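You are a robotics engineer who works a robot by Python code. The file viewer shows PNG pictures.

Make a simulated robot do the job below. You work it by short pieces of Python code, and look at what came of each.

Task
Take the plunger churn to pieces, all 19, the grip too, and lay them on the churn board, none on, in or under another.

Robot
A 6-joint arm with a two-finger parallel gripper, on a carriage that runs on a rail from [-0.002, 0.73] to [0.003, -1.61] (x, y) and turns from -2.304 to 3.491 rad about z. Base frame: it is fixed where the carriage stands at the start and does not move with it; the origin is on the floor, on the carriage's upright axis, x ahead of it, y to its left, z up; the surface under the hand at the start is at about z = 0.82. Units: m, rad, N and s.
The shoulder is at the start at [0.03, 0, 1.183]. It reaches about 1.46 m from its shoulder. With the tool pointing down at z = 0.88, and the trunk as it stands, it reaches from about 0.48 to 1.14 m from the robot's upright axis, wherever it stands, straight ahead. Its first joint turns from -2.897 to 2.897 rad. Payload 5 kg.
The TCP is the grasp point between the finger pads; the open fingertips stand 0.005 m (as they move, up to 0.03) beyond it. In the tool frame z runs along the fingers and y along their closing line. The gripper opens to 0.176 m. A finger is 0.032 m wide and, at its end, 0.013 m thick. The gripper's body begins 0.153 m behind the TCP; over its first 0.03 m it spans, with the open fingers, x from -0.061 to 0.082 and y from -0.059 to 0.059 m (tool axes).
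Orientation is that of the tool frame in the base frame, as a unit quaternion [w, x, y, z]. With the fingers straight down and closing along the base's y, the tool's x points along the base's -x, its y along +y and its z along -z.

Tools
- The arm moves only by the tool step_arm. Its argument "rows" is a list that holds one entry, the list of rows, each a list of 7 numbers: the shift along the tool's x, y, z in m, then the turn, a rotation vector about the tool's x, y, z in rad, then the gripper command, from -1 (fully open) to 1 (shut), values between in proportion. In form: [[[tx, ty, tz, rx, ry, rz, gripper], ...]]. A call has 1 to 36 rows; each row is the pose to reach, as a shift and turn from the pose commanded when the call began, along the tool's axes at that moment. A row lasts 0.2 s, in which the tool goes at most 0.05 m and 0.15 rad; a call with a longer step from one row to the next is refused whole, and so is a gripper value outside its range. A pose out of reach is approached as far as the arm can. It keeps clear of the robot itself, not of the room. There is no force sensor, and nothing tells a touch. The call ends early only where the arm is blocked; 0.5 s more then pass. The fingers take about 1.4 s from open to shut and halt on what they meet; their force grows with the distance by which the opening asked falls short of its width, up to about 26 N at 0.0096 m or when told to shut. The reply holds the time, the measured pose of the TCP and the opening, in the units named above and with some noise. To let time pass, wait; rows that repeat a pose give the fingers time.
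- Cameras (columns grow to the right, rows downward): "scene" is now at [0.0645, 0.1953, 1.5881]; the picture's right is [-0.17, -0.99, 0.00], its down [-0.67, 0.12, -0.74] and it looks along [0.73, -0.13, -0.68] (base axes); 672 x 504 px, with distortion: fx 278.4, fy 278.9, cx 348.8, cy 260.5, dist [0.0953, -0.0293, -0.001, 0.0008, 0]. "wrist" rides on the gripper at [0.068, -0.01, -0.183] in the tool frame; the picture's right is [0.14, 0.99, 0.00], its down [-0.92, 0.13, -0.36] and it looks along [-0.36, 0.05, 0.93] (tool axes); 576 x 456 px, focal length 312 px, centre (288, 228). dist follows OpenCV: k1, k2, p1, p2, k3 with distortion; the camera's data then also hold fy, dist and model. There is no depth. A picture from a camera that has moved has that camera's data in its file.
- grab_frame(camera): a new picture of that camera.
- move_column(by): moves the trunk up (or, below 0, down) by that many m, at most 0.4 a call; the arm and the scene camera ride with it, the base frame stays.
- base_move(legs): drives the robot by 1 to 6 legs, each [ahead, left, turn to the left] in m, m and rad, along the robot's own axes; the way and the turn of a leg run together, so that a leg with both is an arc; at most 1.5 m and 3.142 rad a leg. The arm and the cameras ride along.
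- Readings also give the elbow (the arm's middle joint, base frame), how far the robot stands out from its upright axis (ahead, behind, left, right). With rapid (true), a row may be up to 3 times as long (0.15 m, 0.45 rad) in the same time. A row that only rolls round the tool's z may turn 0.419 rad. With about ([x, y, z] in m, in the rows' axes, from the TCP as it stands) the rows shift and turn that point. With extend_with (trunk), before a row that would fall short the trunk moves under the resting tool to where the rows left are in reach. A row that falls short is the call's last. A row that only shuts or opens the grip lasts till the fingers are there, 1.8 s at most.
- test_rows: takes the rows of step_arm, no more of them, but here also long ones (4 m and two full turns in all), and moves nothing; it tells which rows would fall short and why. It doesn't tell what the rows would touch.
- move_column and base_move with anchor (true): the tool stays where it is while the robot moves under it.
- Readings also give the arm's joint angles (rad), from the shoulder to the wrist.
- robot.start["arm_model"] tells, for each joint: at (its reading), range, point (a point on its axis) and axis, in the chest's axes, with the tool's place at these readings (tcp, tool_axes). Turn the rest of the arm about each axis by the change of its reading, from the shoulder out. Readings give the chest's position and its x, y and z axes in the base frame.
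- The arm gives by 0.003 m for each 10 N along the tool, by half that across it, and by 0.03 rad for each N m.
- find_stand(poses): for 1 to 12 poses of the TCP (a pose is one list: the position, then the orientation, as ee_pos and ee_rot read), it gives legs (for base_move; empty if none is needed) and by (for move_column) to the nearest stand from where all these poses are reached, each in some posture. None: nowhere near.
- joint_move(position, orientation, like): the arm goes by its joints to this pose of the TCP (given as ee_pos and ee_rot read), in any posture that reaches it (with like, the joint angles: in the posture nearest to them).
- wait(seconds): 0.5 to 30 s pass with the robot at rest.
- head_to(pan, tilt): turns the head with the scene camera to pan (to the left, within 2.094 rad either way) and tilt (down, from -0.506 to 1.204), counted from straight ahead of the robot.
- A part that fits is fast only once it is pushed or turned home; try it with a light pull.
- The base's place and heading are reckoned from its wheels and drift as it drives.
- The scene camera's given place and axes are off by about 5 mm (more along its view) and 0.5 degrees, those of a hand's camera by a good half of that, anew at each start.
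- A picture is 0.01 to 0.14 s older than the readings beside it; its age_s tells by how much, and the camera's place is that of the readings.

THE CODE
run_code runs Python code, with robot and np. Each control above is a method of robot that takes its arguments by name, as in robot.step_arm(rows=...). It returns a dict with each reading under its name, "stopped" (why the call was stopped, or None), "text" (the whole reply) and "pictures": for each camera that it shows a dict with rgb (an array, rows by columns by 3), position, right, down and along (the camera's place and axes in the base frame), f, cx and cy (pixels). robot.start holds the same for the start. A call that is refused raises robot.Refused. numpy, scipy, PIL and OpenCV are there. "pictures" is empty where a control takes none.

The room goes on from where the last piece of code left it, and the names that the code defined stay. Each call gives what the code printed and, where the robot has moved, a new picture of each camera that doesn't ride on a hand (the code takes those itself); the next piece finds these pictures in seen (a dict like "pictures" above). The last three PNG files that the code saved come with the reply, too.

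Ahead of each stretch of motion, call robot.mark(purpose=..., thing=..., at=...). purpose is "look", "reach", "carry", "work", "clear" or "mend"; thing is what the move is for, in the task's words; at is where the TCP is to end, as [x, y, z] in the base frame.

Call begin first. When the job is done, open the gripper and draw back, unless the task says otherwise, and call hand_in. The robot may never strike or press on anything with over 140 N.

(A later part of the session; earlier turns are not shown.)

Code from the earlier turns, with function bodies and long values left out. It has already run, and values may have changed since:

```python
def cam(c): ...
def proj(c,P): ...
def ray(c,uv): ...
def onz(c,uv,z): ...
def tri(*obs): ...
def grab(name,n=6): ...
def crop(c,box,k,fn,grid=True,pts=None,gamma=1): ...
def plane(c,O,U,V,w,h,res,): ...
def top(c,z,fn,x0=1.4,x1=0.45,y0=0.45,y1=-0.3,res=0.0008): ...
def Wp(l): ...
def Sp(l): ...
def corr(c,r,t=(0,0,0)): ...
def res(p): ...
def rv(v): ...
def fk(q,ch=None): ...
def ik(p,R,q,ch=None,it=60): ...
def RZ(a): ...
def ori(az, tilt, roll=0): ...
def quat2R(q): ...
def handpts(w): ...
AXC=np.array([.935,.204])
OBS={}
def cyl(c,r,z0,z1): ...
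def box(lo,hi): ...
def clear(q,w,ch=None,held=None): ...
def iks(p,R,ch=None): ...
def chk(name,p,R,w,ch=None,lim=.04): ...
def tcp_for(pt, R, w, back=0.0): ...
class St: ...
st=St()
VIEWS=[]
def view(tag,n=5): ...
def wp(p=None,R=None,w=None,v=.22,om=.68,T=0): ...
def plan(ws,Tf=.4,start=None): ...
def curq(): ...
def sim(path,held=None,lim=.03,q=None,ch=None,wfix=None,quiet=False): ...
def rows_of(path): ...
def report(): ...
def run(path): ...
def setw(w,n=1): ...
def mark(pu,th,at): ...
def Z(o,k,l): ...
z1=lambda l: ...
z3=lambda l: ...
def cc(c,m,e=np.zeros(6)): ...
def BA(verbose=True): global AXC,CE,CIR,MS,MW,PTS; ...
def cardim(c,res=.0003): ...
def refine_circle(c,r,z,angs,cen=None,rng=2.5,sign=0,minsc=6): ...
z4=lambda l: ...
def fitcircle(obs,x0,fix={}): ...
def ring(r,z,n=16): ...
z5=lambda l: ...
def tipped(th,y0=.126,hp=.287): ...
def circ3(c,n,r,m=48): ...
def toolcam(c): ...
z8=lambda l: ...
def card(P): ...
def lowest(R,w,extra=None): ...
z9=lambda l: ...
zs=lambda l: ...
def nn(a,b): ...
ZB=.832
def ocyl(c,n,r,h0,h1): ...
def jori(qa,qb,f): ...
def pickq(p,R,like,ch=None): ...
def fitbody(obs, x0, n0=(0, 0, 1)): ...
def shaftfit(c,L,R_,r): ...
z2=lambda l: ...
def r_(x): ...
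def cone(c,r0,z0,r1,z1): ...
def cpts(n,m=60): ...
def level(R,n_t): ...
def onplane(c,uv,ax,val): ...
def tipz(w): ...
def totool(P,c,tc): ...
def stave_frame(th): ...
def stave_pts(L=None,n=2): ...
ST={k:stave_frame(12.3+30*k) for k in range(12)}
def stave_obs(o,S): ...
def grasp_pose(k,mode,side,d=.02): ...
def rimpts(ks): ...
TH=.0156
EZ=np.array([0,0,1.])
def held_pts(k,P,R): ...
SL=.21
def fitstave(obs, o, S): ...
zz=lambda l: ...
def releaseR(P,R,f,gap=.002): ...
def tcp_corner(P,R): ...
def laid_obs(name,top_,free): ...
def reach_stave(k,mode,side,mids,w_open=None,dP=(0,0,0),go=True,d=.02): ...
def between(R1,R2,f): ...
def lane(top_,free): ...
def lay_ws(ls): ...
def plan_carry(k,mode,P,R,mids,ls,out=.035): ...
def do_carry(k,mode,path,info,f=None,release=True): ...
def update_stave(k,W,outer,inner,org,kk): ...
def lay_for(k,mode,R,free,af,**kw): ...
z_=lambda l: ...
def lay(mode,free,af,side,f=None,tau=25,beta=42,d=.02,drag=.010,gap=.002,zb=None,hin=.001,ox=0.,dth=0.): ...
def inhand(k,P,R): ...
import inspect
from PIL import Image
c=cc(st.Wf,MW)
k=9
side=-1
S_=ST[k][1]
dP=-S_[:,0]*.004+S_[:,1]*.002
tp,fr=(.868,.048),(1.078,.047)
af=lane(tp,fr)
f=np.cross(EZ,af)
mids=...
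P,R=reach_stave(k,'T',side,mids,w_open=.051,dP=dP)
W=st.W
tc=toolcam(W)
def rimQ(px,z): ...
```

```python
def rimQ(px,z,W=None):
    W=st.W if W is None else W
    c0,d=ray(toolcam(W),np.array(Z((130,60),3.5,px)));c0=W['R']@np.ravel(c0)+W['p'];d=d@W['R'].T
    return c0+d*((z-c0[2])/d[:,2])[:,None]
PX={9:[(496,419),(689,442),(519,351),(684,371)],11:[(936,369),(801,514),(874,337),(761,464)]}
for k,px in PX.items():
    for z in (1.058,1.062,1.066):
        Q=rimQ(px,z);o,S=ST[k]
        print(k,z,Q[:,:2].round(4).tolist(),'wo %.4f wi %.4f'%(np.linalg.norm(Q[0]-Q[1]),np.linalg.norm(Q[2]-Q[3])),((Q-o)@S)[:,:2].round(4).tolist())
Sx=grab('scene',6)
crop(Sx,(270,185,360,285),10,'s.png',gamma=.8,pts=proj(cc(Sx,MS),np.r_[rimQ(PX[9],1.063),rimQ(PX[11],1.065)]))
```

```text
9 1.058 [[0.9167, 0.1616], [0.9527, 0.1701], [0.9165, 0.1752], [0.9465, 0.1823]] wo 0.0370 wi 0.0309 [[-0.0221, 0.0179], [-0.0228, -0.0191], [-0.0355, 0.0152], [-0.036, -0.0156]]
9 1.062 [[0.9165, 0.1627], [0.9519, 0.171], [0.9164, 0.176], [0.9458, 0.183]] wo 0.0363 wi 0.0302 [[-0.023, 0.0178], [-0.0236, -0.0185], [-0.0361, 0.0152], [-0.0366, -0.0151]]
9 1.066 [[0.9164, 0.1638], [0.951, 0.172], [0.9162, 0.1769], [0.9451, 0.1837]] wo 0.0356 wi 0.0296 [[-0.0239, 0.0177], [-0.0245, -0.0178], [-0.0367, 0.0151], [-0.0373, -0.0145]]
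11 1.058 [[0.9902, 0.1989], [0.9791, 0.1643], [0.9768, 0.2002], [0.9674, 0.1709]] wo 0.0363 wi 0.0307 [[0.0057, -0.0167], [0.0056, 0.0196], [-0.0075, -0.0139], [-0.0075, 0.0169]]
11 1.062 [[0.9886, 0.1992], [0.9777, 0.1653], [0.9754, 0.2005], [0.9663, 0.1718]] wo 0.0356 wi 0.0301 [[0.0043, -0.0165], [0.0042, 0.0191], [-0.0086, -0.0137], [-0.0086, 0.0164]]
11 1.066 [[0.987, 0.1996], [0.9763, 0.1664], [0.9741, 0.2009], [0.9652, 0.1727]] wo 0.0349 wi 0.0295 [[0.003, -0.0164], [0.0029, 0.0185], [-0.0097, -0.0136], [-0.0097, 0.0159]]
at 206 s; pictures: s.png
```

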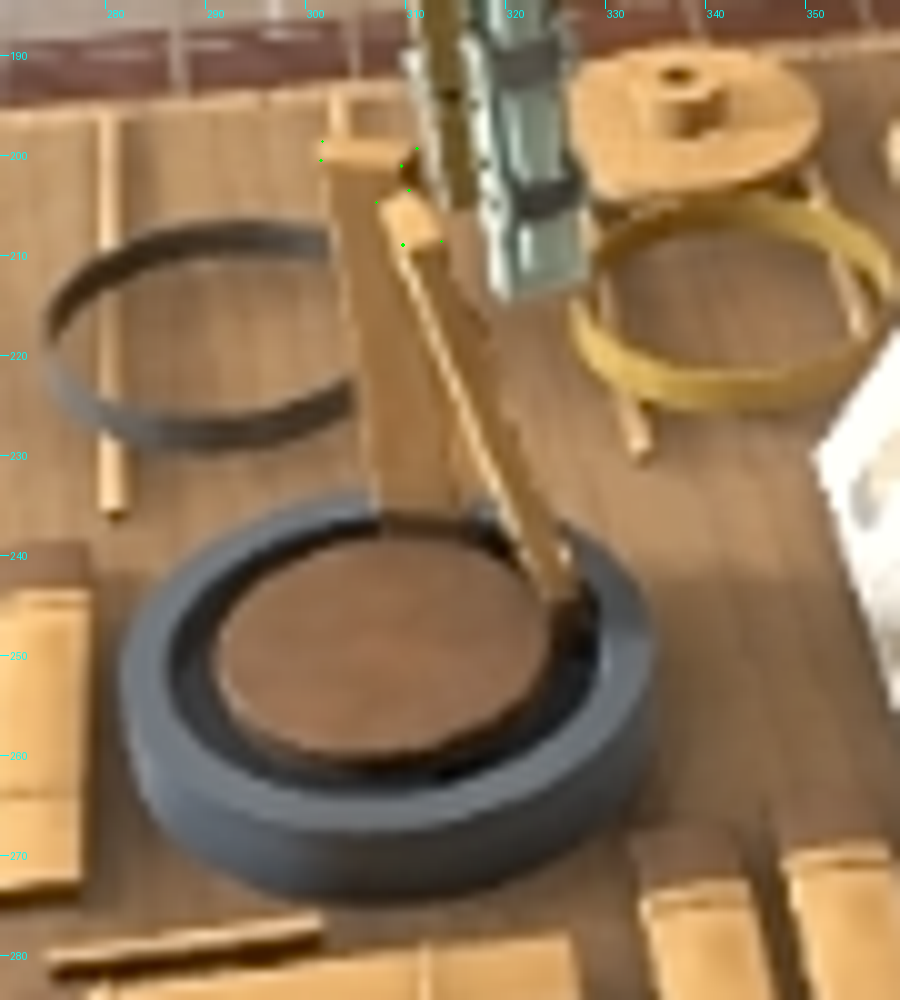

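```python
def set_top(k,o2):
    o,S=ST[k];bot=o+S[:,2]*SL;o2=np.array(o2,float);a=bot-o2;print('len %.4f'%np.linalg.norm(a));a/=np.linalg.norm(a)
    t=S[:,1]-a*(S[:,1]@a);t/=np.linalg.norm(t);ST[k]=(o2,np.c_[np.cross(t,a),t,a]);OBS['s%d'%k]=stave_obs(*ST[k])
set_top(9,rimQ(PX[9],1.061)[2:].mean(0));set_top(11,rimQ(PX[11],1.065)[2:].mean(0))
for k in (9,11):print(ST[k][0].round(4),ST[k][1].round(3).tolist(),np.linalg.det(ST[k][1]).round(3))
k=9
P,R=grasp_pose(9,'T',-1);chk('T',P,R,.046,lim=.02)
P,R=grasp_pose(9,'R',1);chk('R',P,R,.036,lim=.02)
for tp,fr in [((.868,.044),(1.076,.046))]:
  af=lane(tp,fr);f=np.cross(EZ,af)
  for tau,beta in ((18,42),(20,42),(22,40)):
    ls,info=lay_for(k,'R',R,fr,af,f=f,tau=tau,beta=beta,b0=10,drag=.004,**inhand(k,P,R))
    print(ls[0][0].round(3),ls[-1][0].round(3))
    own=OBS.pop('s9')
    s=sim(plan(lay_ws(ls)[1:],Tf=.3,start=(ls[0][0]+[0,0,.025],ls[0][1],0.)),q=[q for q in iks(ls[0][0]+[0,0,.025],ls[0][1]) if q[4]>0][0],wfix=TH,lim=.03)
    s=sim(releaseR(*ls[-1],f),q=s['q'],lim=.03)
    OBS['s9']=own
```

```text
len 0.2101
len 0.2100
[0.9312 0.1793 1.061 ] [[0.208, -0.977, 0.048], [-0.952, -0.213, -0.22], [0.225, 0.0, -0.974]] 1.0
[0.9699 0.1866 1.065 ] [[0.947, -0.304, 0.106], [-0.302, -0.953, -0.034], [0.111, 0.001, -0.994]] 1.0
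T [[-0.27, 0.8, 1.33, -0.26, 1.05, 1.76]] {'s9:fing': 0.007, 's11:fing': 0.003}
R [[-0.27, 0.8, 1.33, -0.26, 1.04, 0.19]] {'s9:fing': 0.01, 's11:fing': 0.017}
lay side 1 end gap 0.0041
[1.03  0.037 1.045] [0.877 0.054 0.871]
rows 13 err 0.0000 maxdq [0.05 0.03 0.07 0.17 0.04 0.17] qend [-0.34  0.96  1.76 -1.26  0.83  1.32] min|q6| 0.59 minq4 1.40 {'card:fing': (0.028, 12), 'table:fing': (0.002, 12), 'foot:fing': (0.004, 11), 'L0:fing': (0.018, 12), 'L10:fing': (0.023, 12)}
rows 5 err 0.0000 maxdq [0.   0.01 0.   0.01 0.   0.01] qend [-0.35  0.93  1.76 -1.24  0.84  1.29] min|q6| 0.83 minq4 1.76 {'table:fing': (0.002, 4), 'foot:fing': (-0.011, 4), 'L0:fing': (0.019, 0), 'L10:fing': (0.024, 4)}
lay side 1 end gap 0.0046
[1.023 0.041 1.043] [0.876 0.054 0.871]
rows 13 err 0.0000 maxdq [0.04 0.04 0.06 0.18 0.05 0.18] qend [-0.35  0.96  1.79 -1.33  0.82  1.38] min|q6| 0.54 minq4 1.46 {'card:fing': (0.027, 12), 'table:fing': (0.002, 12), 'foot:fing': (0.005, 11), 'L0:fing': (0.018, 12), 'L10:fing': (0.022, 12)}
rows 5 err 0.0000 maxdq [0.   0.01 0.   0.01 0.   0.01] qend [-0.35  0.93  1.79 -1.31  0.82  1.35] min|q6| 0.82 minq4 1.79 {'table:fing': (0.002, 4), 'foot:fing': (-0.01, 4), 'L0:fing': (0.019, 0), 'L10:fing': (0.022, 4)}
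lay side 1 end gap 0.0045
[1.015 0.044 1.04 ] [0.876 0.052 0.872]
rows 13 err 0.0000 maxdq [0.04 0.03 0.06 0.18 0.05 0.18] qend [-0.34  0.94  1.83 -1.4   0.77  1.46] min|q6| 0.49 minq4 1.51 {'card:fing': (0.026, 12), 'table:fing': (0.002, 12), 'foot:fing': (0.007, 11), 'L0:fing': (0.017, 12), 'L10:fing': (0.021, 12)}
rows 5 err 0.0000 maxdq [0.   0.01 0.   0.01 0.   0.01] qend [-0.34  0.91  1.83 -1.37  0.78  1.42] min|q6| 0.77 minq4 1.83 {'card:fing': (0.027, 4), 'table:fing': (0.002, 4), 'foot:fing': (-0.008, 4), 'L0:fing': (0.018, 0), 'L10:fing': (0.022, 4)}
at 206 s; pictures: none, as the robot has not moved
```

```python
k=11;side=-1;S_=ST[k][1];dP=S_[:,0]*.002
P,R=grasp_pose(k,'T',side)
# dense check of the near finger against stave 9 and the other way round
def fingbox_clear(P,R,w,pts):
    Q=(pts-P)@R;t=tipz(w);th=.013+np.clip(t-Q[:,2],0,.045)*.29
    d=np.stack([np.abs(Q[:,0])-.016,np.maximum(w/2-np.abs(Q[:,1]),np.abs(Q[:,1])-w/2-th),Q[:,2]-t],1)
    return (np.linalg.norm(np.maximum(d,0),axis=1)+np.minimum(d.max(1),0)).min()
o9,S9=ST[9];pts9=stave_pts(n=60)@S9.T+o9
print('clear to 9',fingbox_clear(P+dP,R,.052,pts9))
o11,S11=ST[11];print('now to 11',fingbox_clear(st.p,st.R,.052,stave_pts(n=60)@S11.T+o11))
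mids=[wp(st.p+[-.001,-.003,.045],v=.13),wp([.957,.163,1.132],between(st.R,R,.6))]
P,R=reach_stave(k,'T',side,mids,w_open=.052,dP=dP,go=False)
path=plan(mids+[wp(P-R[:,2]*.055,R,w=.052),wp(P,v=.09)],Tf=.5)
print([ (round(fingbox_clear(p,r,w,pts9),3),round(fingbox_clear(p,r,w,stave_pts(n=60)@S11.T+o11),3)) for p,r,w in path])
```

```text
clear to 9 0.0101596204798354
now to 11 0.004124779309311614
rows 15 err 0.0000 maxdq [0.01 0.01 0.02 0.   0.02 0.13] qend [-0.21  0.81  1.26 -0.07  0.97  0.55] min|q6| 0.97 minq4 1.24 {'s11:fing': (0.007, 0), 's9:fing': (0.008, 13)}
[(np.float64(0.015), np.float64(0.005)), (np.float64(0.019), np.float64(0.008)), (np.float64(0.027), np.float64(0.019)), (np.float64(0.032), np.float64(0.027)), (np.float64(0.034), np.float64(0.03)), (np.float64(0.037), np.float64(0.033)), (np.float64(0.038), np.float64(0.035)), (np.float64(0.037), np.float64(0.036)), (np.float64(0.037), np.float64(0.036)), (np.float64(0.037), np.float64(0.035)), (np.float64(0.03), np.float64(0.028)), (np.float64(0.018), np.float64(0.015)), (np.float64(0.012), np.float64(0.008)), (np.float64(0.011), np.float64(0.008)), (np.float64(0.01), np.float64(0.008))]
at 206 s; pictures: none, as the robot has not moved
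```

```python
P,R=reach_stave(k,'T',side,mids,w_open=.052,dP=dP)
```

```text
rows 15 err 0.0000 maxdq [0.01 0.01 0.02 0.   0.02 0.13] qend [-0.21  0.81  1.26 -0.07  0.97  0.55] min|q6| 0.97 minq4 1.24 {'s11:fing': (0.007, 0), 's9:fing': (0.008, 13)}
t 209.7 pos [0.9798, 0.1834, 1.0762] dp [-0.0013  0.0003 -0.0004] dr [ 0.002 -0.     0.001] width 0.052 q [-0.21  0.81  1.27 -0.07  0.96  0.56] chest [0.0006, -0.0008, 1.1828] stopped None
at 210 s; pictures: scene, w.png
```

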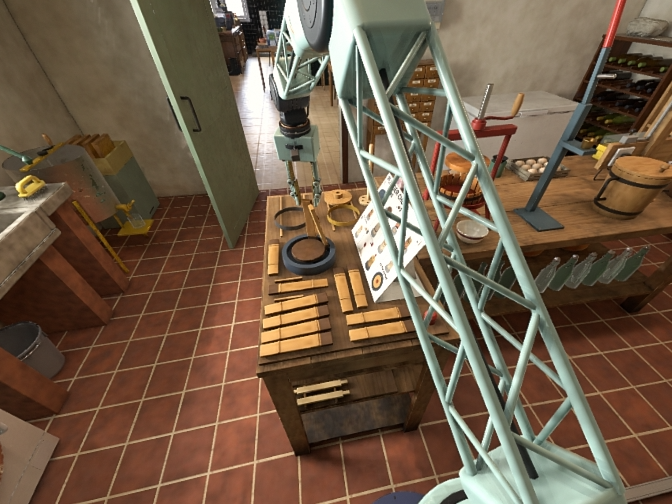

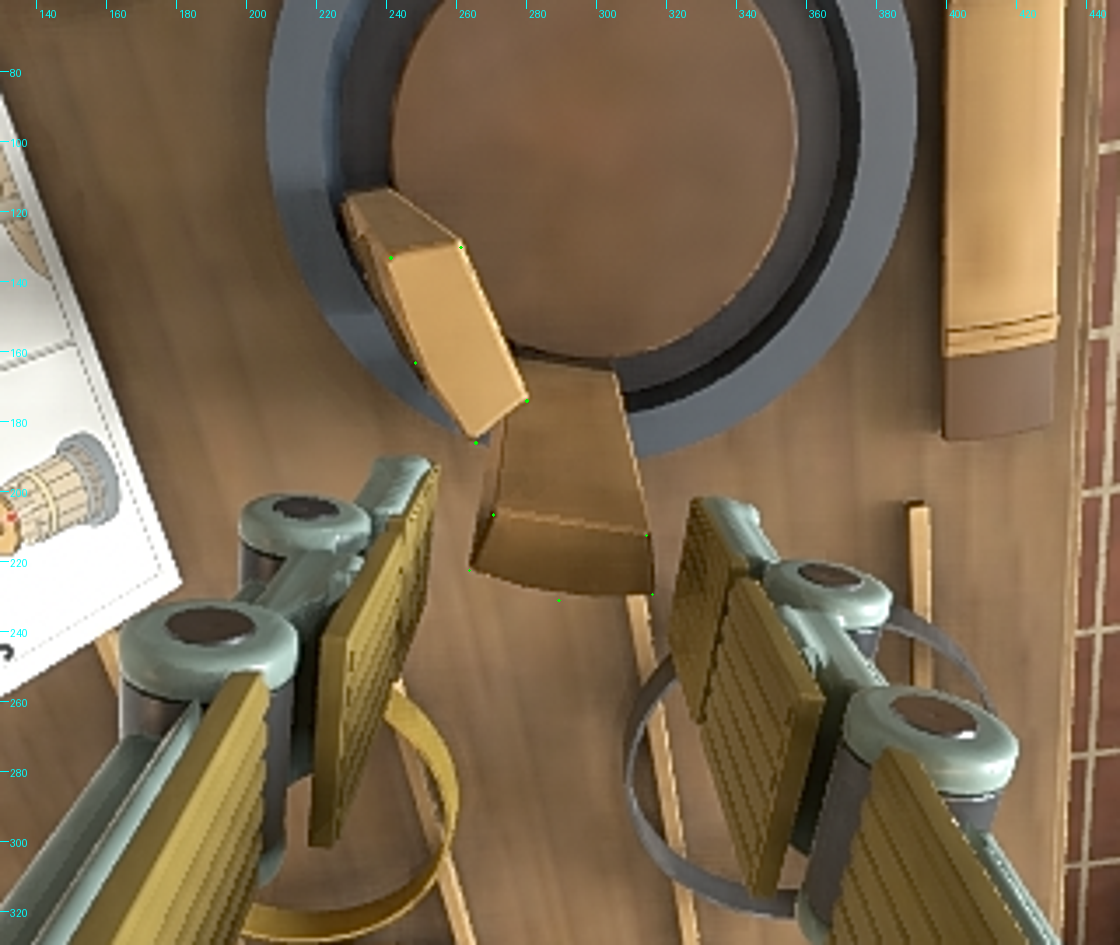

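```python
update_stave(11,st.W,[(470,568),(654,593)],[(498,511),(648,534)],(130,60),3.5)
print(rimQ([(391,258),(472,437)],1.0637).round(4),rimQ([(461,241),(528,396)],1.061).round(4))
ih=inhand(k,P,R);print(ih)
o,S=ST[k];dy=(R.T@(o-P))[1];print('dy',dy);ST[k]=(o-R[:,1]*dy,S)
tp,fr=(.866,.047),(1.076,.046);af=lane(tp,fr);f=np.cross(EZ,af)
ls,info=lay_for(k,'T',R,fr,af,f=f,zb=ZB+.0005,tau=17,drag=.004,**ih)
print(ls[0][0].round(3),ls[-1][0].round(3),info['o'].round(3))
path,err=plan_carry(k,'T',P,R,[([1.012,.11,1.115],.5),([1.021,.058,1.095],.9)],ls,out=.018)
hp=held_pts(k,P,R)
for p,r,_ in path[:11]: print(p.round(3),(hp[-5:]@r.T+p).mean(0).round(3))
```

```text
shift out/across 0.0002 -0.0009 [[0.0119, 0.0173, 0.0], [0.0122, -0.0187, 0.0], [-0.0002, 0.0133, -0.0], [0.0005, -0.0155, -0.0]]
[[0.9172 0.1649 1.0637]
 [0.951  0.1719 1.0637]] [[0.9169 0.1769 1.061 ]
 [0.9458 0.1833 1.061 ]]
{'ox': 0.0009274289627865753, 'dth': -0.055181973739622615}
dy 0.0009069962828454087
lay side 1 end gap 0.0009
[1.028 0.046 1.046] [0.878 0.047 0.872] [0.866 0.047 0.833]
rows 8 err 0.0000 maxdq [0.04 0.02 0.07 0.02 0.11 0.14] qend [-0.05  0.78  1.39 -0.03  0.67  0.08] min|q6| 0.67 minq4 1.20 {'foot:held': (-0.016, 0), 'bl2:held': (0.013, 7), 's9:fing': (0.01, 0)}
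rows 12 err 0.0000 maxdq [0.   0.02 0.08 0.02 0.06 0.02] qend [-0.06  0.82  1.87 -0.13  0.16  0.19] min|q6| 0.16 minq4 1.39 {'table:fing': (0.007, 11)}
[0.981 0.183 1.08 ] [0.999 0.176 0.86 ]
[0.981 0.183 1.093] [0.999 0.176 0.874]
[0.984 0.182 1.112] [1.002 0.175 0.893]
[0.997 0.169 1.119] [1.018 0.162 0.9  ]
[1.007 0.133 1.117] [1.039 0.127 0.899]
[1.015 0.093 1.108] [1.059 0.088 0.892]
[1.022 0.06  1.089] [1.077 0.057 0.876]
[1.028 0.047 1.065] [1.087 0.046 0.853]
[1.024 0.046 1.049] [1.083 0.045 0.837]
[1.003 0.046 1.038] [1.063 0.045 0.826]
[0.978 0.046 1.027] [1.038 0.045 0.815]
at 210 s; pictures: none, as the robot has not moved
```

```python
ok=do_carry(k,'T',path,info,f);print(ok)
```

```text
t 211.1 pos [0.98, 0.1826, 1.0756] dp [-0.0011 -0.0005 -0.001 ] dr [ 0.002 -0.     0.001] width 0.0378 q [-0.21  0.81  1.27 -0.07  0.97  0.56] chest [0.0006, -0.0008, 1.1828] stopped None
t 215.5 pos [0.8769, 0.0468, 0.8726] dp [-0.0007 -0.0001  0.0007] dr [-0.001 -0.     0.001] width 0.0378 q [-0.06  0.82  1.87 -0.14  0.16  0.2 ] chest [0.0005, -0.0008, 1.1828] stopped None
t 216.3 pos [0.8782, 0.0483, 0.8709] dp [ 0.0006  0.0014 -0.001 ] dr [0.001 0.002 0.001] width 0.0458 q [-0.06  0.82  1.87 -0.14  0.16  0.2 ] chest [0.0006, -0.0008, 1.1828] stopped None
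True
at 216 s; pictures: scene, w0.png, w.png
```

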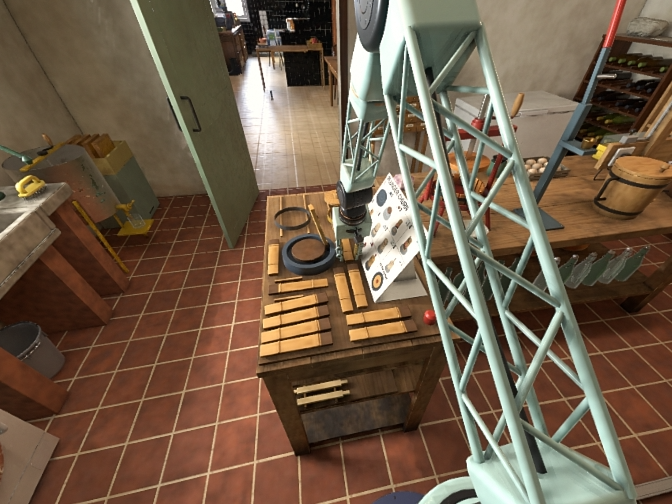

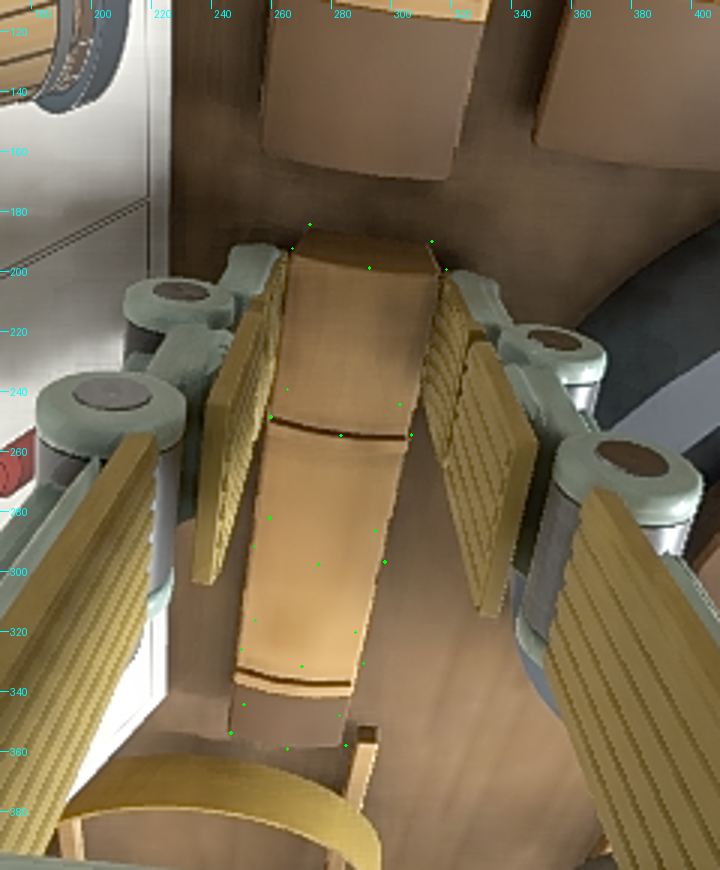

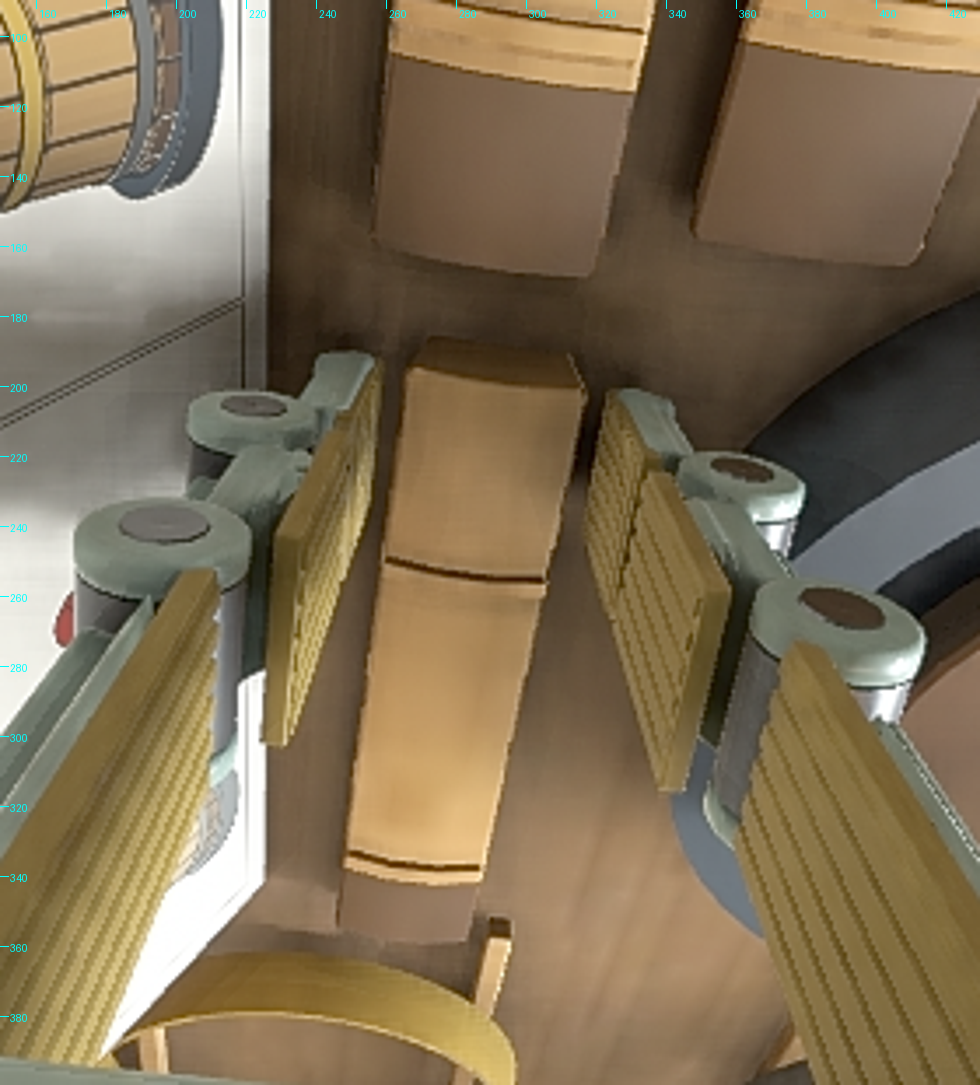

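```python
laid_obs('L11',(.867,.047),(1.077,.046))
o9,S9=ST[9]
Sx=grab('scene',6)
crop(Sx,(270,185,360,285),10,'s.png',gamma=.8,pts=proj(cc(Sx,MS),stave_pts(n=4)@S9.T+o9))
k=9;side=-1
P,R=grasp_pose(k,'T',side)
tp,fr=(1.062,.137),(1.272,.137);af=lane(tp,fr);f=np.cross(EZ,af)
own=OBS.pop('s9')
for tau in (22,25,28,32):
    ls,info=lay_for(k,'T',R,fr,af,f=f,zb=ZB+.0005,tau=tau,**inhand(k,P,R))
    print(ls[0][0].round(3),ls[-1][0].round(3))
    qq=[q for q in iks(ls[0][0]+[0,0,.025],ls[0][1]) if q[4]>0]
    if qq: s=sim(plan(lay_ws(ls)[1:],Tf=.3,start=(ls[0][0]+[0,0,.025],ls[0][1],0.)),q=qq[0],wfix=.046,lim=.03)
OBS['s9']=own
mids=[wp(st.p+[-.008,0,.04],v=.15),wp([.875,.075,1.05],between(st.R,R,.5),w=.056),wp([.905,.14,1.13],between(st.R,R,.9),w=.06)]
P,R=reach_stave(k,'T',side,mids,w_open=.06,go=False)
```

```text
lay side 1 end gap 0.0009
[1.21  0.137 1.04 ] [1.07  0.137 0.87 ]
rows 12 err 0.0000 maxdq [0.   0.04 0.13 0.01 0.09 0.02] qend [-0.15  1.    1.39 -0.15  0.37  0.28] min|q6| 0.37 minq4 0.73 {'table:fing': (0.005, 11), 'foot:fing': (0.018, 11), 'bl1:fing': (0.02, 11), 'bl2:fing': (0.021, 11)}
lay side 1 end gap 0.0009
[1.199 0.137 1.036] [1.068 0.137 0.87 ]
rows 12 err 0.0000 maxdq [0.   0.03 0.11 0.02 0.08 0.02] qend [-0.15  0.99  1.44 -0.23  0.28  0.36] min|q6| 0.28 minq4 0.89 {'table:fing': (0.004, 11), 'foot:fing': (0.016, 11), 'bl1:fing': (0.021, 11), 'bl2:fing': (0.021, 11)}
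lay side 1 end gap 0.0009
[1.189 0.137 1.031] [1.067 0.137 0.869]
rows 12 err 0.0000 maxdq [0.   0.03 0.09 0.04 0.07 0.05] qend [-0.16  0.98  1.5  -0.39  0.19  0.52] min|q6| 0.19 minq4 1.02 {'table:fing': (0.004, 11), 'foot:fing': (0.014, 11), 'bl1:fing': (0.021, 11), 'bl2:fing': (0.022, 11)}
lay side 1 end gap 0.0009
[1.175 0.137 1.024] [1.065 0.137 0.868]
rows 11 err 0.0000 maxdq [0.   0.02 0.09 0.15 0.07 0.15] qend [-0.16  0.97  1.56 -0.98  0.1   1.11] min|q6| 0.10 minq4 1.17 {'table:fing': (0.003, 10), 'foot:fing': (0.012, 10), 'bl1:fing': (0.021, 10), 'bl2:fing': (0.022, 10)}
rows 17 err 0.0000 maxdq [0.02 0.04 0.09 0.08 0.1  0.2 ] qend [-0.27  0.8   1.33 -0.26  1.05  1.76] min|q6| 0.16 minq4 1.30 {'L11:fing': (0.005, 0)}
at 216 s; pictures: s.png
```

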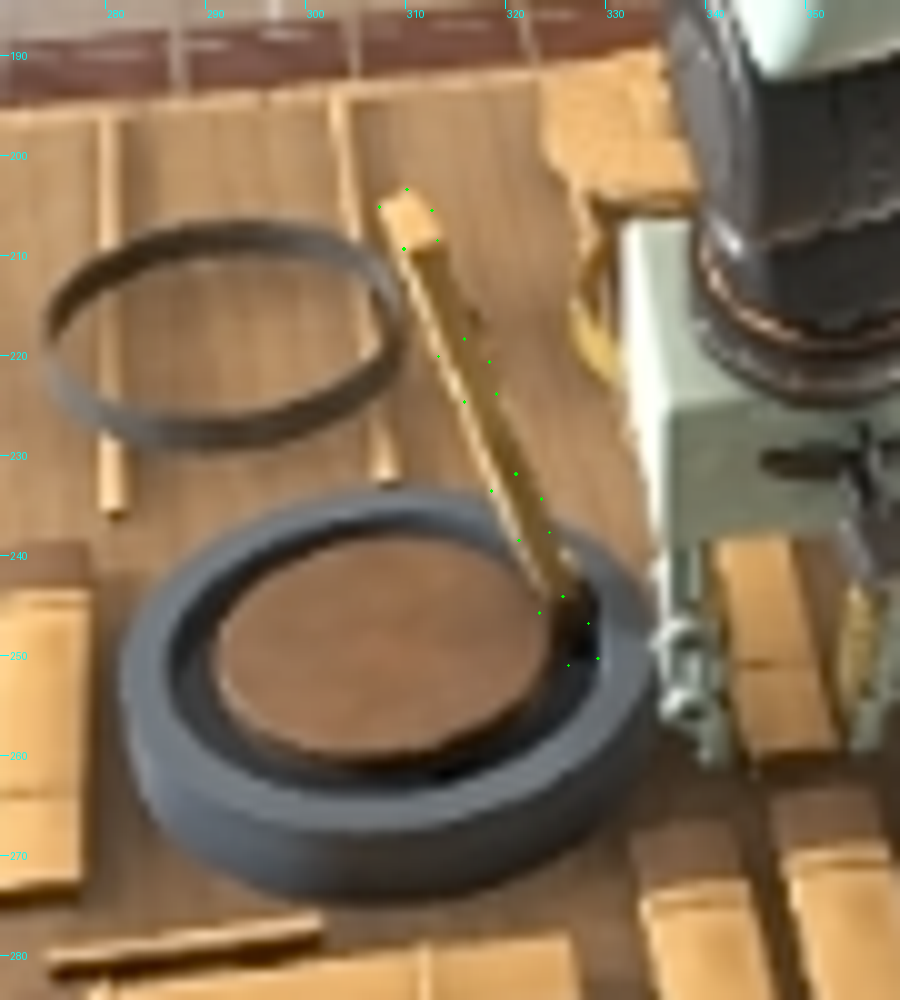

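```python
P,R=reach_stave(k,'T',side,mids,w_open=.06)
```

```text
rows 17 err 0.0000 maxdq [0.02 0.04 0.09 0.08 0.1  0.2 ] qend [-0.27  0.8   1.33 -0.26  1.05  1.76] min|q6| 0.16 minq4 1.30 {'L11:fing': (0.005, 0)}
t 220.1 pos [0.9338, 0.1726, 1.0734] dp [0.0008 0.0015 0.    ] dr [-0.001 -0.002 -0.002] width 0.0588 q [-0.27  0.8   1.33 -0.26  1.04  1.76] chest [0.0007, -0.0008, 1.1828] stopped None
at 220 s; pictures: scene, w.png
```

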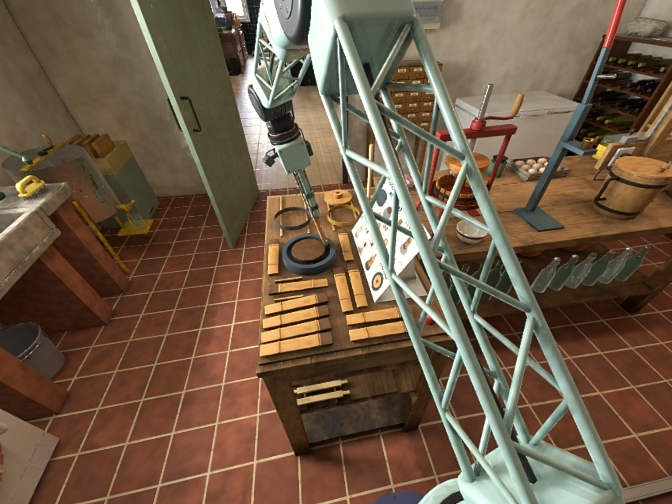

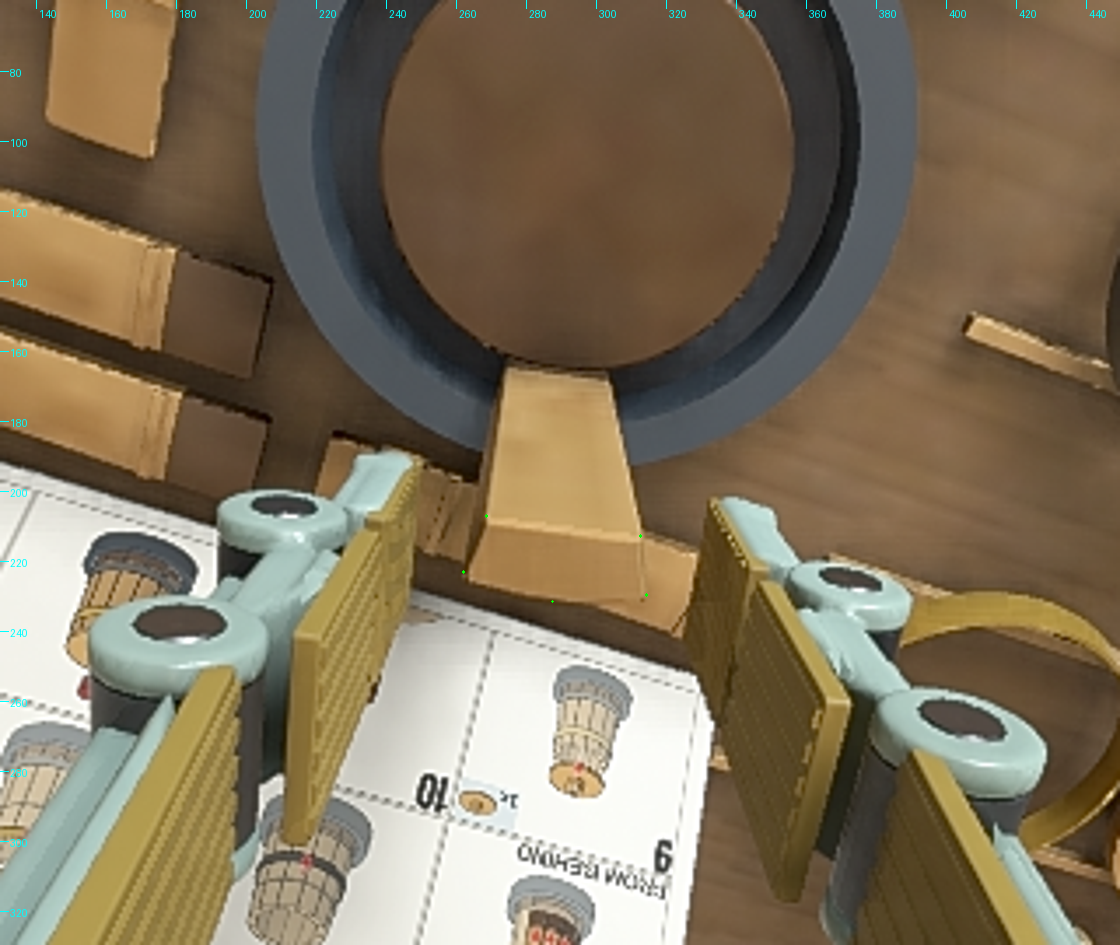

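```python
update_stave(9,st.W,[(467,580),(646,600)],[(487,523),(641,541)],(130,60),3.5)
ih=inhand(k,P,R);print(ih)
o,S=ST[k];dy=(R.T@(o-P))[1];print('dy',dy);ST[k]=(o-R[:,1]*dy,S)
ls,info=lay_for(k,'T',R,fr,af,f=f,zb=ZB+.0005,tau=25,**ih)
up=-S[:,2]
ws=[wp(P+up*.008,v=.05),wp(P+up*.047,v=.12),wp([1.02,.165,1.118],between(R,ls[0][1],.35)),wp([1.15,.14,1.10],between(R,ls[0][1],.85))]
path=plan(ws+lay_ws(ls),Tf=.3,start=(P,R,0.))
own=OBS.pop('s9');hp=held_pts(k,P,R)
i0=int(np.argmin([np.linalg.norm(p-ls[0][0]-[0,0,.012])+np.abs(r-ls[0][1]).max() for p,r,_ in path]))
s=sim(path[:i0+1],held=hp,wfix=.037,lim=.02);s2=sim(path[i0+1:],wfix=.037,q=s['q'],lim=.02);OBS['s9']=own
for p,r,_ in path[:i0+2]: print(p.round(3),(hp[-5:]@r.T+p).mean(0).round(3))
```

```text
shift out/across 0.0004 0.0002 [[0.0126, 0.0176, -0.0], [0.0119, -0.0174, -0.0], [0.0006, 0.0151, -0.0], [0.0001, -0.0144, -0.0]]
{'ox': -0.0011463624373446262, 'dth': -0.11152024468598298}
dy -0.00021269294118243941
lay side 1 end gap 0.0009
rows 15 err 0.0000 maxdq [0.02 0.05 0.07 0.06 0.04 0.18] qend [-0.13  1.03  0.93 -0.08  0.75  0.18] min|q6| 0.75 minq4 0.90 {'table:held': (0.003, 14), 'foot:held': (-0.015, 0)}
rows 10 err 0.0000 maxdq [0.   0.03 0.11 0.02 0.08 0.02] qend [-0.15  0.99  1.45 -0.23  0.28  0.36] min|q6| 0.28 minq4 0.93 {'table:fing': (0.005, 9), 'foot:fing': (0.016, 9)}
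[0.933 0.172 1.077] [0.943 0.126 0.861]
[0.932 0.175 1.09 ] [0.942 0.129 0.875]
[0.933 0.179 1.111] [0.943 0.134 0.895]
[0.947 0.178 1.119] [0.964 0.132 0.904]
[0.972 0.174 1.119] [0.998 0.127 0.905]
[0.996 0.169 1.118] [1.032 0.124 0.906]
[1.021 0.165 1.117] [1.066 0.122 0.906]
[1.046 0.16  1.114] [1.101 0.121 0.905]
[1.072 0.155 1.111] [1.134 0.121 0.903]
[1.097 0.15  1.107] [1.167 0.122 0.901]
[1.122 0.145 1.104] [1.199 0.124 0.899]
[1.148 0.141 1.097] [1.231 0.127 0.894]
[1.178 0.138 1.078] [1.265 0.132 0.876]
[1.197 0.137 1.056] [1.287 0.137 0.855]
[1.196 0.137 1.039] [1.286 0.137 0.838]
[1.175 0.137 1.025] [1.265 0.137 0.824]
at 220 s; pictures: none, as the robot has not moved
```

```python
ok=do_carry(k,'T',path,info,f);print(ok)
Image.fromarray(np.asarray(255*(st.Wf['rgb']/255.)**.8).astype(np.uint8)).resize((1152,912)).save('w.png')
```

```text
t 221.0 pos [0.9338, 0.1726, 1.0739] dp [0.0008 0.0015 0.0005] dr [-0.    -0.004 -0.002] width 0.0378 q [-0.27  0.79  1.33 -0.26  1.04  1.76] chest [0.0005, -0.0008, 1.1828] stopped None
t 226.5 pos [1.0689, 0.138, 0.87] dp [0.0009 0.001  0.0002] dr [-0.001 -0.001 -0.006] width 0.0378 q [-0.15  0.99  1.44 -0.25  0.28  0.38] chest [0.0004, -0.0008, 1.1828] stopped None
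t 227.0 pos [1.069, 0.1381, 0.8699] dp [0.001  0.0011 0.0001] dr [-0.001 -0.001 -0.006] width 0.0458 q [-0.15  0.99  1.44 -0.24  0.28  0.38] chest [0.0006, -0.0008, 1.1828] stopped None
True
at 227 s; pictures: scene, w0.png, w.png
```

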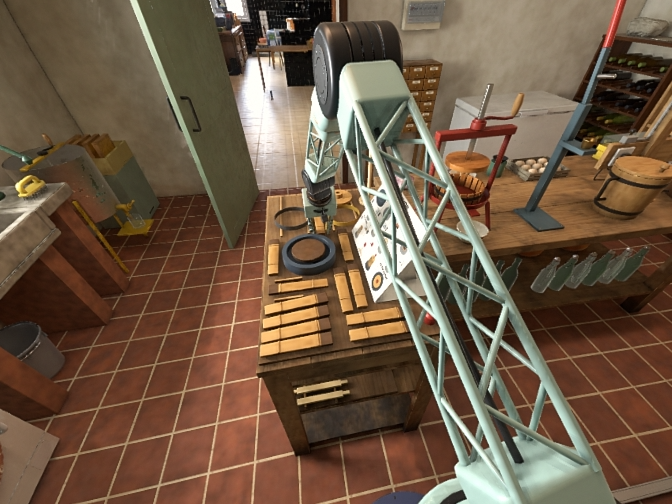

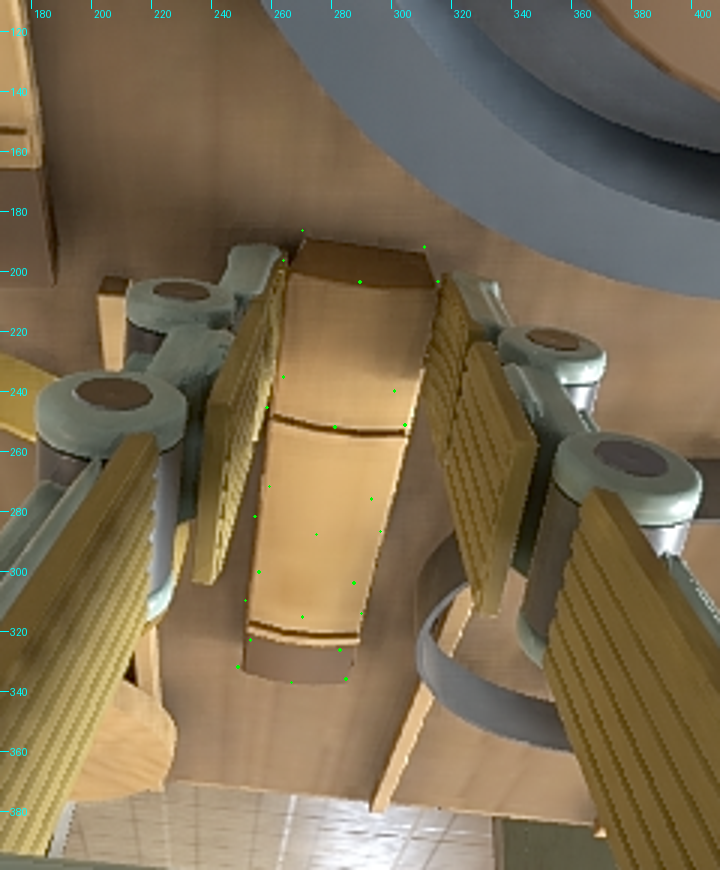

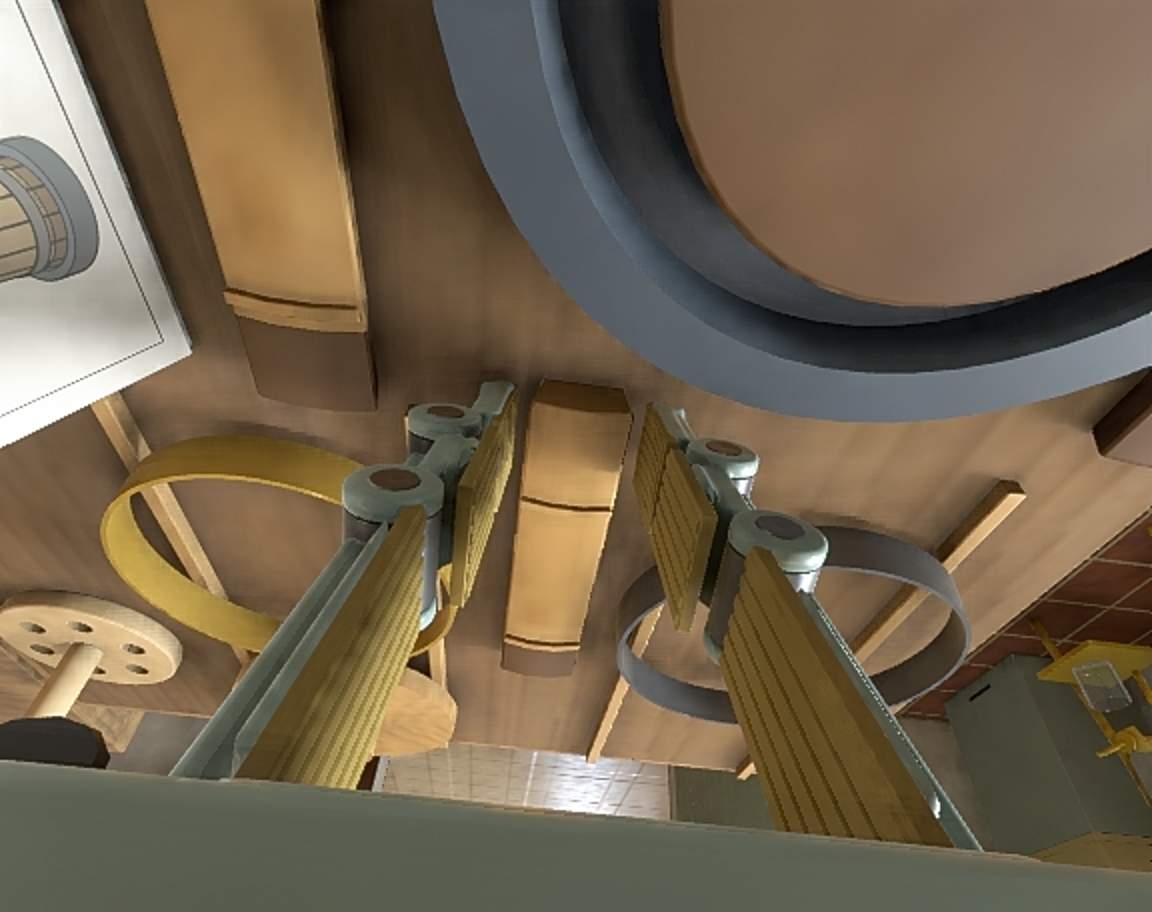

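```python
laid_obs('L9',(1.063,.1375),(1.273,.137))
from scipy.optimize import least_squares
from scipy.ndimage import map_coordinates, gaussian_filter
vs=[c for c in VIEWS if c['tag'] in('s9 pre','s11 pre','s10 pre','s1 pre','s3 pre','s9 free')]
print([c['tag'] for c in vs])
def circ(cx,cy,z,r,a): return np.c_[cx+r*np.cos(a),cy+r*np.sin(a),np.full(len(a),z)]
def edge_pts(c,M,x,rng=.004):
    C=cc(c,M);a=np.linspace(0,2*np.pi,90,endpoint=False);out=[]
    im=gaussian_filter(np.asarray(c['rgb'],float),(.6,.6,0));g=(im[...,0]-im[...,2])/(im.sum(2)+30)
    for ai in a:
        rs=np.linspace(x[3]-rng,x[3]+rng,33);P3=np.c_[x[0]+rs*np.cos(ai),x[1]+rs*np.sin(ai),np.full(33,x[2])];uv=proj(C,P3)
        if uv.min()<3 or uv[:,0].max()>im.shape[1]-3 or uv[:,1].max()>im.shape[0]-3: continue
        v=map_coordinates(g,[uv[:,1],uv[:,0]],order=1)
        if v[:4].mean()>.08 and v[:4].mean()<.2 and v[-4:].mean()<.02:
            mid=(v[:4].mean()+v[-4:].mean())/2;i=np.argmax(v<mid);fr_=(v[i-1]-mid)/(v[i-1]-v[i]);out.append(uv[i-1]+(uv[i]-uv[i-1])*fr_)
    return C,np.array(out)
x=np.array([.9266,.2003,.877,.0625])
for it in range(3):
    E=[edge_pts(c,MW,x,.006 if it==0 else .004) for c in vs]
    def resd(x): return np.concatenate([np.linalg.norm(onz(C,e,x[2])[:,:2]-x[:2],axis=1)-x[3] for C,e in E if len(e)>3])
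    sol=least_squares(resd,x,loss='soft_l1',f_scale=.001);x=sol.x;print(x.round(4),[len(e) for C,e in E],np.std(sol.fun).round(4))
for (C,e),c in zip(E,vs):
    if len(e)>10:
        s_=least_squares(lambda y:np.linalg.norm(onz(C,e,x[2])[:,:2]-y[:2],axis=1)-y[2],x[[0,1,3]],loss='soft_l1',f_scale=.001);print(c['tag'],s_.x.round(4))
DISC=x.copy()
Sx=grab('scene',8);a=np.linspace(0,2*np.pi,24,endpoint=False)
crop(Sx,(275,225,345,285),14,'s.png',gamma=.6,pts=proj(cc(Sx,MS),np.r_[circ(*x,a),circ(x[0],x[1],x[2]-.01,x[3],a[9:17])]))
```

```text
['s3 pre', 's1 pre', 's10 pre', 's9 pre', 's11 pre', 's9 pre', 's9 free']
[0.927  0.2013 0.8773 0.0658] [10, 8, 4, 0, 0, 0, 27] 0.0004
[0.9264 0.2005 0.8802 0.0647] [12, 8, 21, 0, 3, 0, 22] 0.0004
[0.9263 0.2002 0.8809 0.0644] [13, 9, 21, 0, 2, 0, 21] 0.0004
s3 pre [0.9282 0.2013 0.0663]
s10 pre [0.9261 0.1991 0.0652]
s9 free [0.9241 0.2002 0.0664]
at 227 s; pictures: s.png
```

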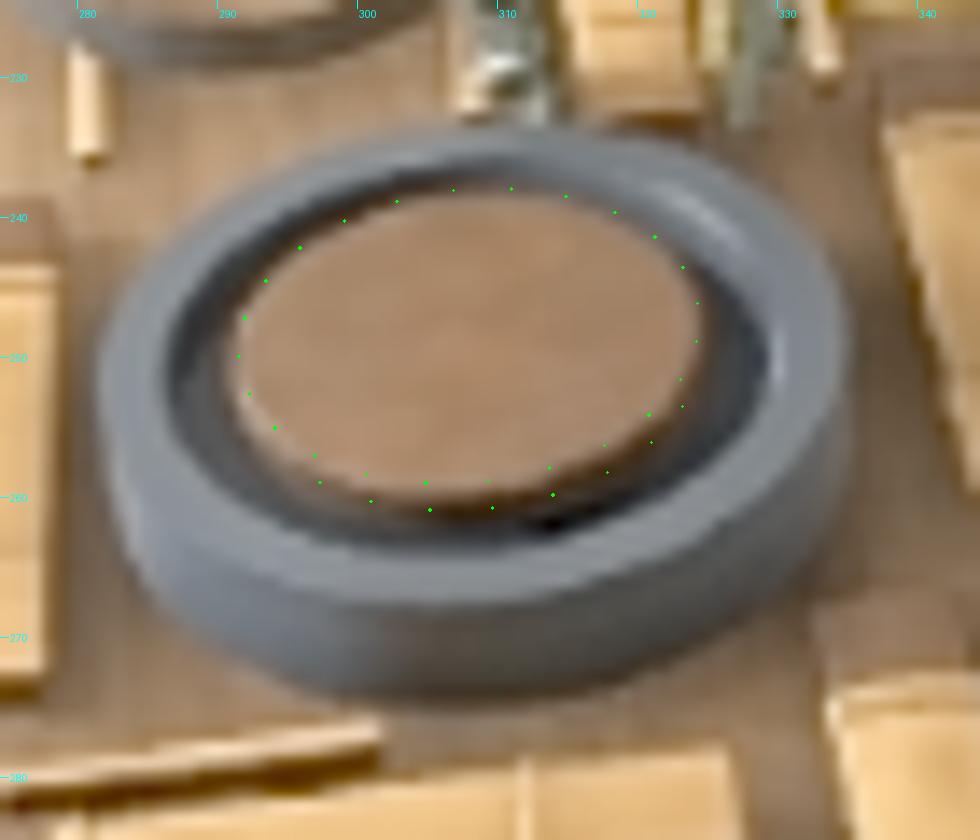

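```python
V={('%s%d'%(c['tag'],i)):c for i,c in enumerate(vs)};print(list(V))
z35=lambda p:np.array(Z((130,60),3.5,p))
obsD=[(cc(vs[4],MW),z35([(392,150),(400,90),(420,25),(760,45),(790,110),(796,170),(785,230),(750,290),(690,338),(620,357)])),
(cc(vs[5],MW),z35([(381,150),(395,70),(430,10),(400,245),(440,310),(500,352),(580,368),(660,358),(730,315),(780,240),(795,160),(780,70),(735,5)])),
(cc(vs[2],MW),z35([(660,272),(720,243),(790,235),(860,255),(920,305),(950,380),(950,450),(925,520),(870,568)])),
(cc(vs[6],MW),np.array([(661,10),(668,80),(700,170),(760,245),(830,290),(910,305),(1000,298),(1080,278),(1150,247)])/2-.25),
(cc(Sx,MS),np.array(Z((275,225),14,[(229,345),(255,275),(330,220),(420,196),(510,194),(600,215),(670,260),(703,325),(680,395),(600,455),(500,488),(400,490),(310,460),(250,410)])))]
def resd(x): return np.concatenate([(np.linalg.norm(onz(C,e,x[2])[:,:2]-x[:2],axis=1)-x[3])*(.5 if i==4 else 1) for i,(C,e) in enumerate(obsD)])
sol=least_squares(resd,x,loss='soft_l1',f_scale=.001);print(sol.x.round(4),np.std(sol.fun).round(4));DISC=sol.x
for z in (.874,.877,.880):
  print(z,[least_squares(lambda y:np.linalg.norm(onz(C,e,z)[:,:2]-y[:2],axis=1)-y[2],x[[0,1,3]]).x.round(4).tolist() for C,e in obsD])
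a=np.linspace(0,2*np.pi,120,endpoint=False)
pts=np.r_[circ(*DISC,a),circ(*AXC[:2],.876,.087,a),circ(*AXC[:2],.876,.105,a),circ(*AXC[:2],.856,.087,a)]
crop(vs[6],(200,0,576,230),3.2,'w.png',pts=proj(cc(vs[6],MW),pts),gamma=.6)
crop(vs[5],(190,10,400,210),5,'w0.png',pts=proj(cc(vs[5],MW),pts),gamma=.6)
```

```text
['s3 pre0', 's1 pre1', 's10 pre2', 's9 pre3', 's11 pre4', 's9 pre5', 's9 free6']
[0.9267 0.2006 0.8782 0.0655] 0.001
0.874 [[0.928, 0.1998, 0.0661], [0.9274, 0.1996, 0.0666], [0.9277, 0.2016, 0.0669], [0.9255, 0.2033, 0.068], [0.9328, 0.202, 0.0664]]
0.877 [[0.9277, 0.1998, 0.0656], [0.9272, 0.2003, 0.066], [0.9277, 0.2008, 0.0664], [0.9254, 0.2016, 0.0665], [0.9292, 0.2019, 0.0662]]
0.88 [[0.9274, 0.1999, 0.065], [0.9269, 0.201, 0.0655], [0.9276, 0.2001, 0.0659], [0.9253, 0.1999, 0.065], [0.9256, 0.2019, 0.0659]]
at 227 s; pictures: w.png, w0.png
```

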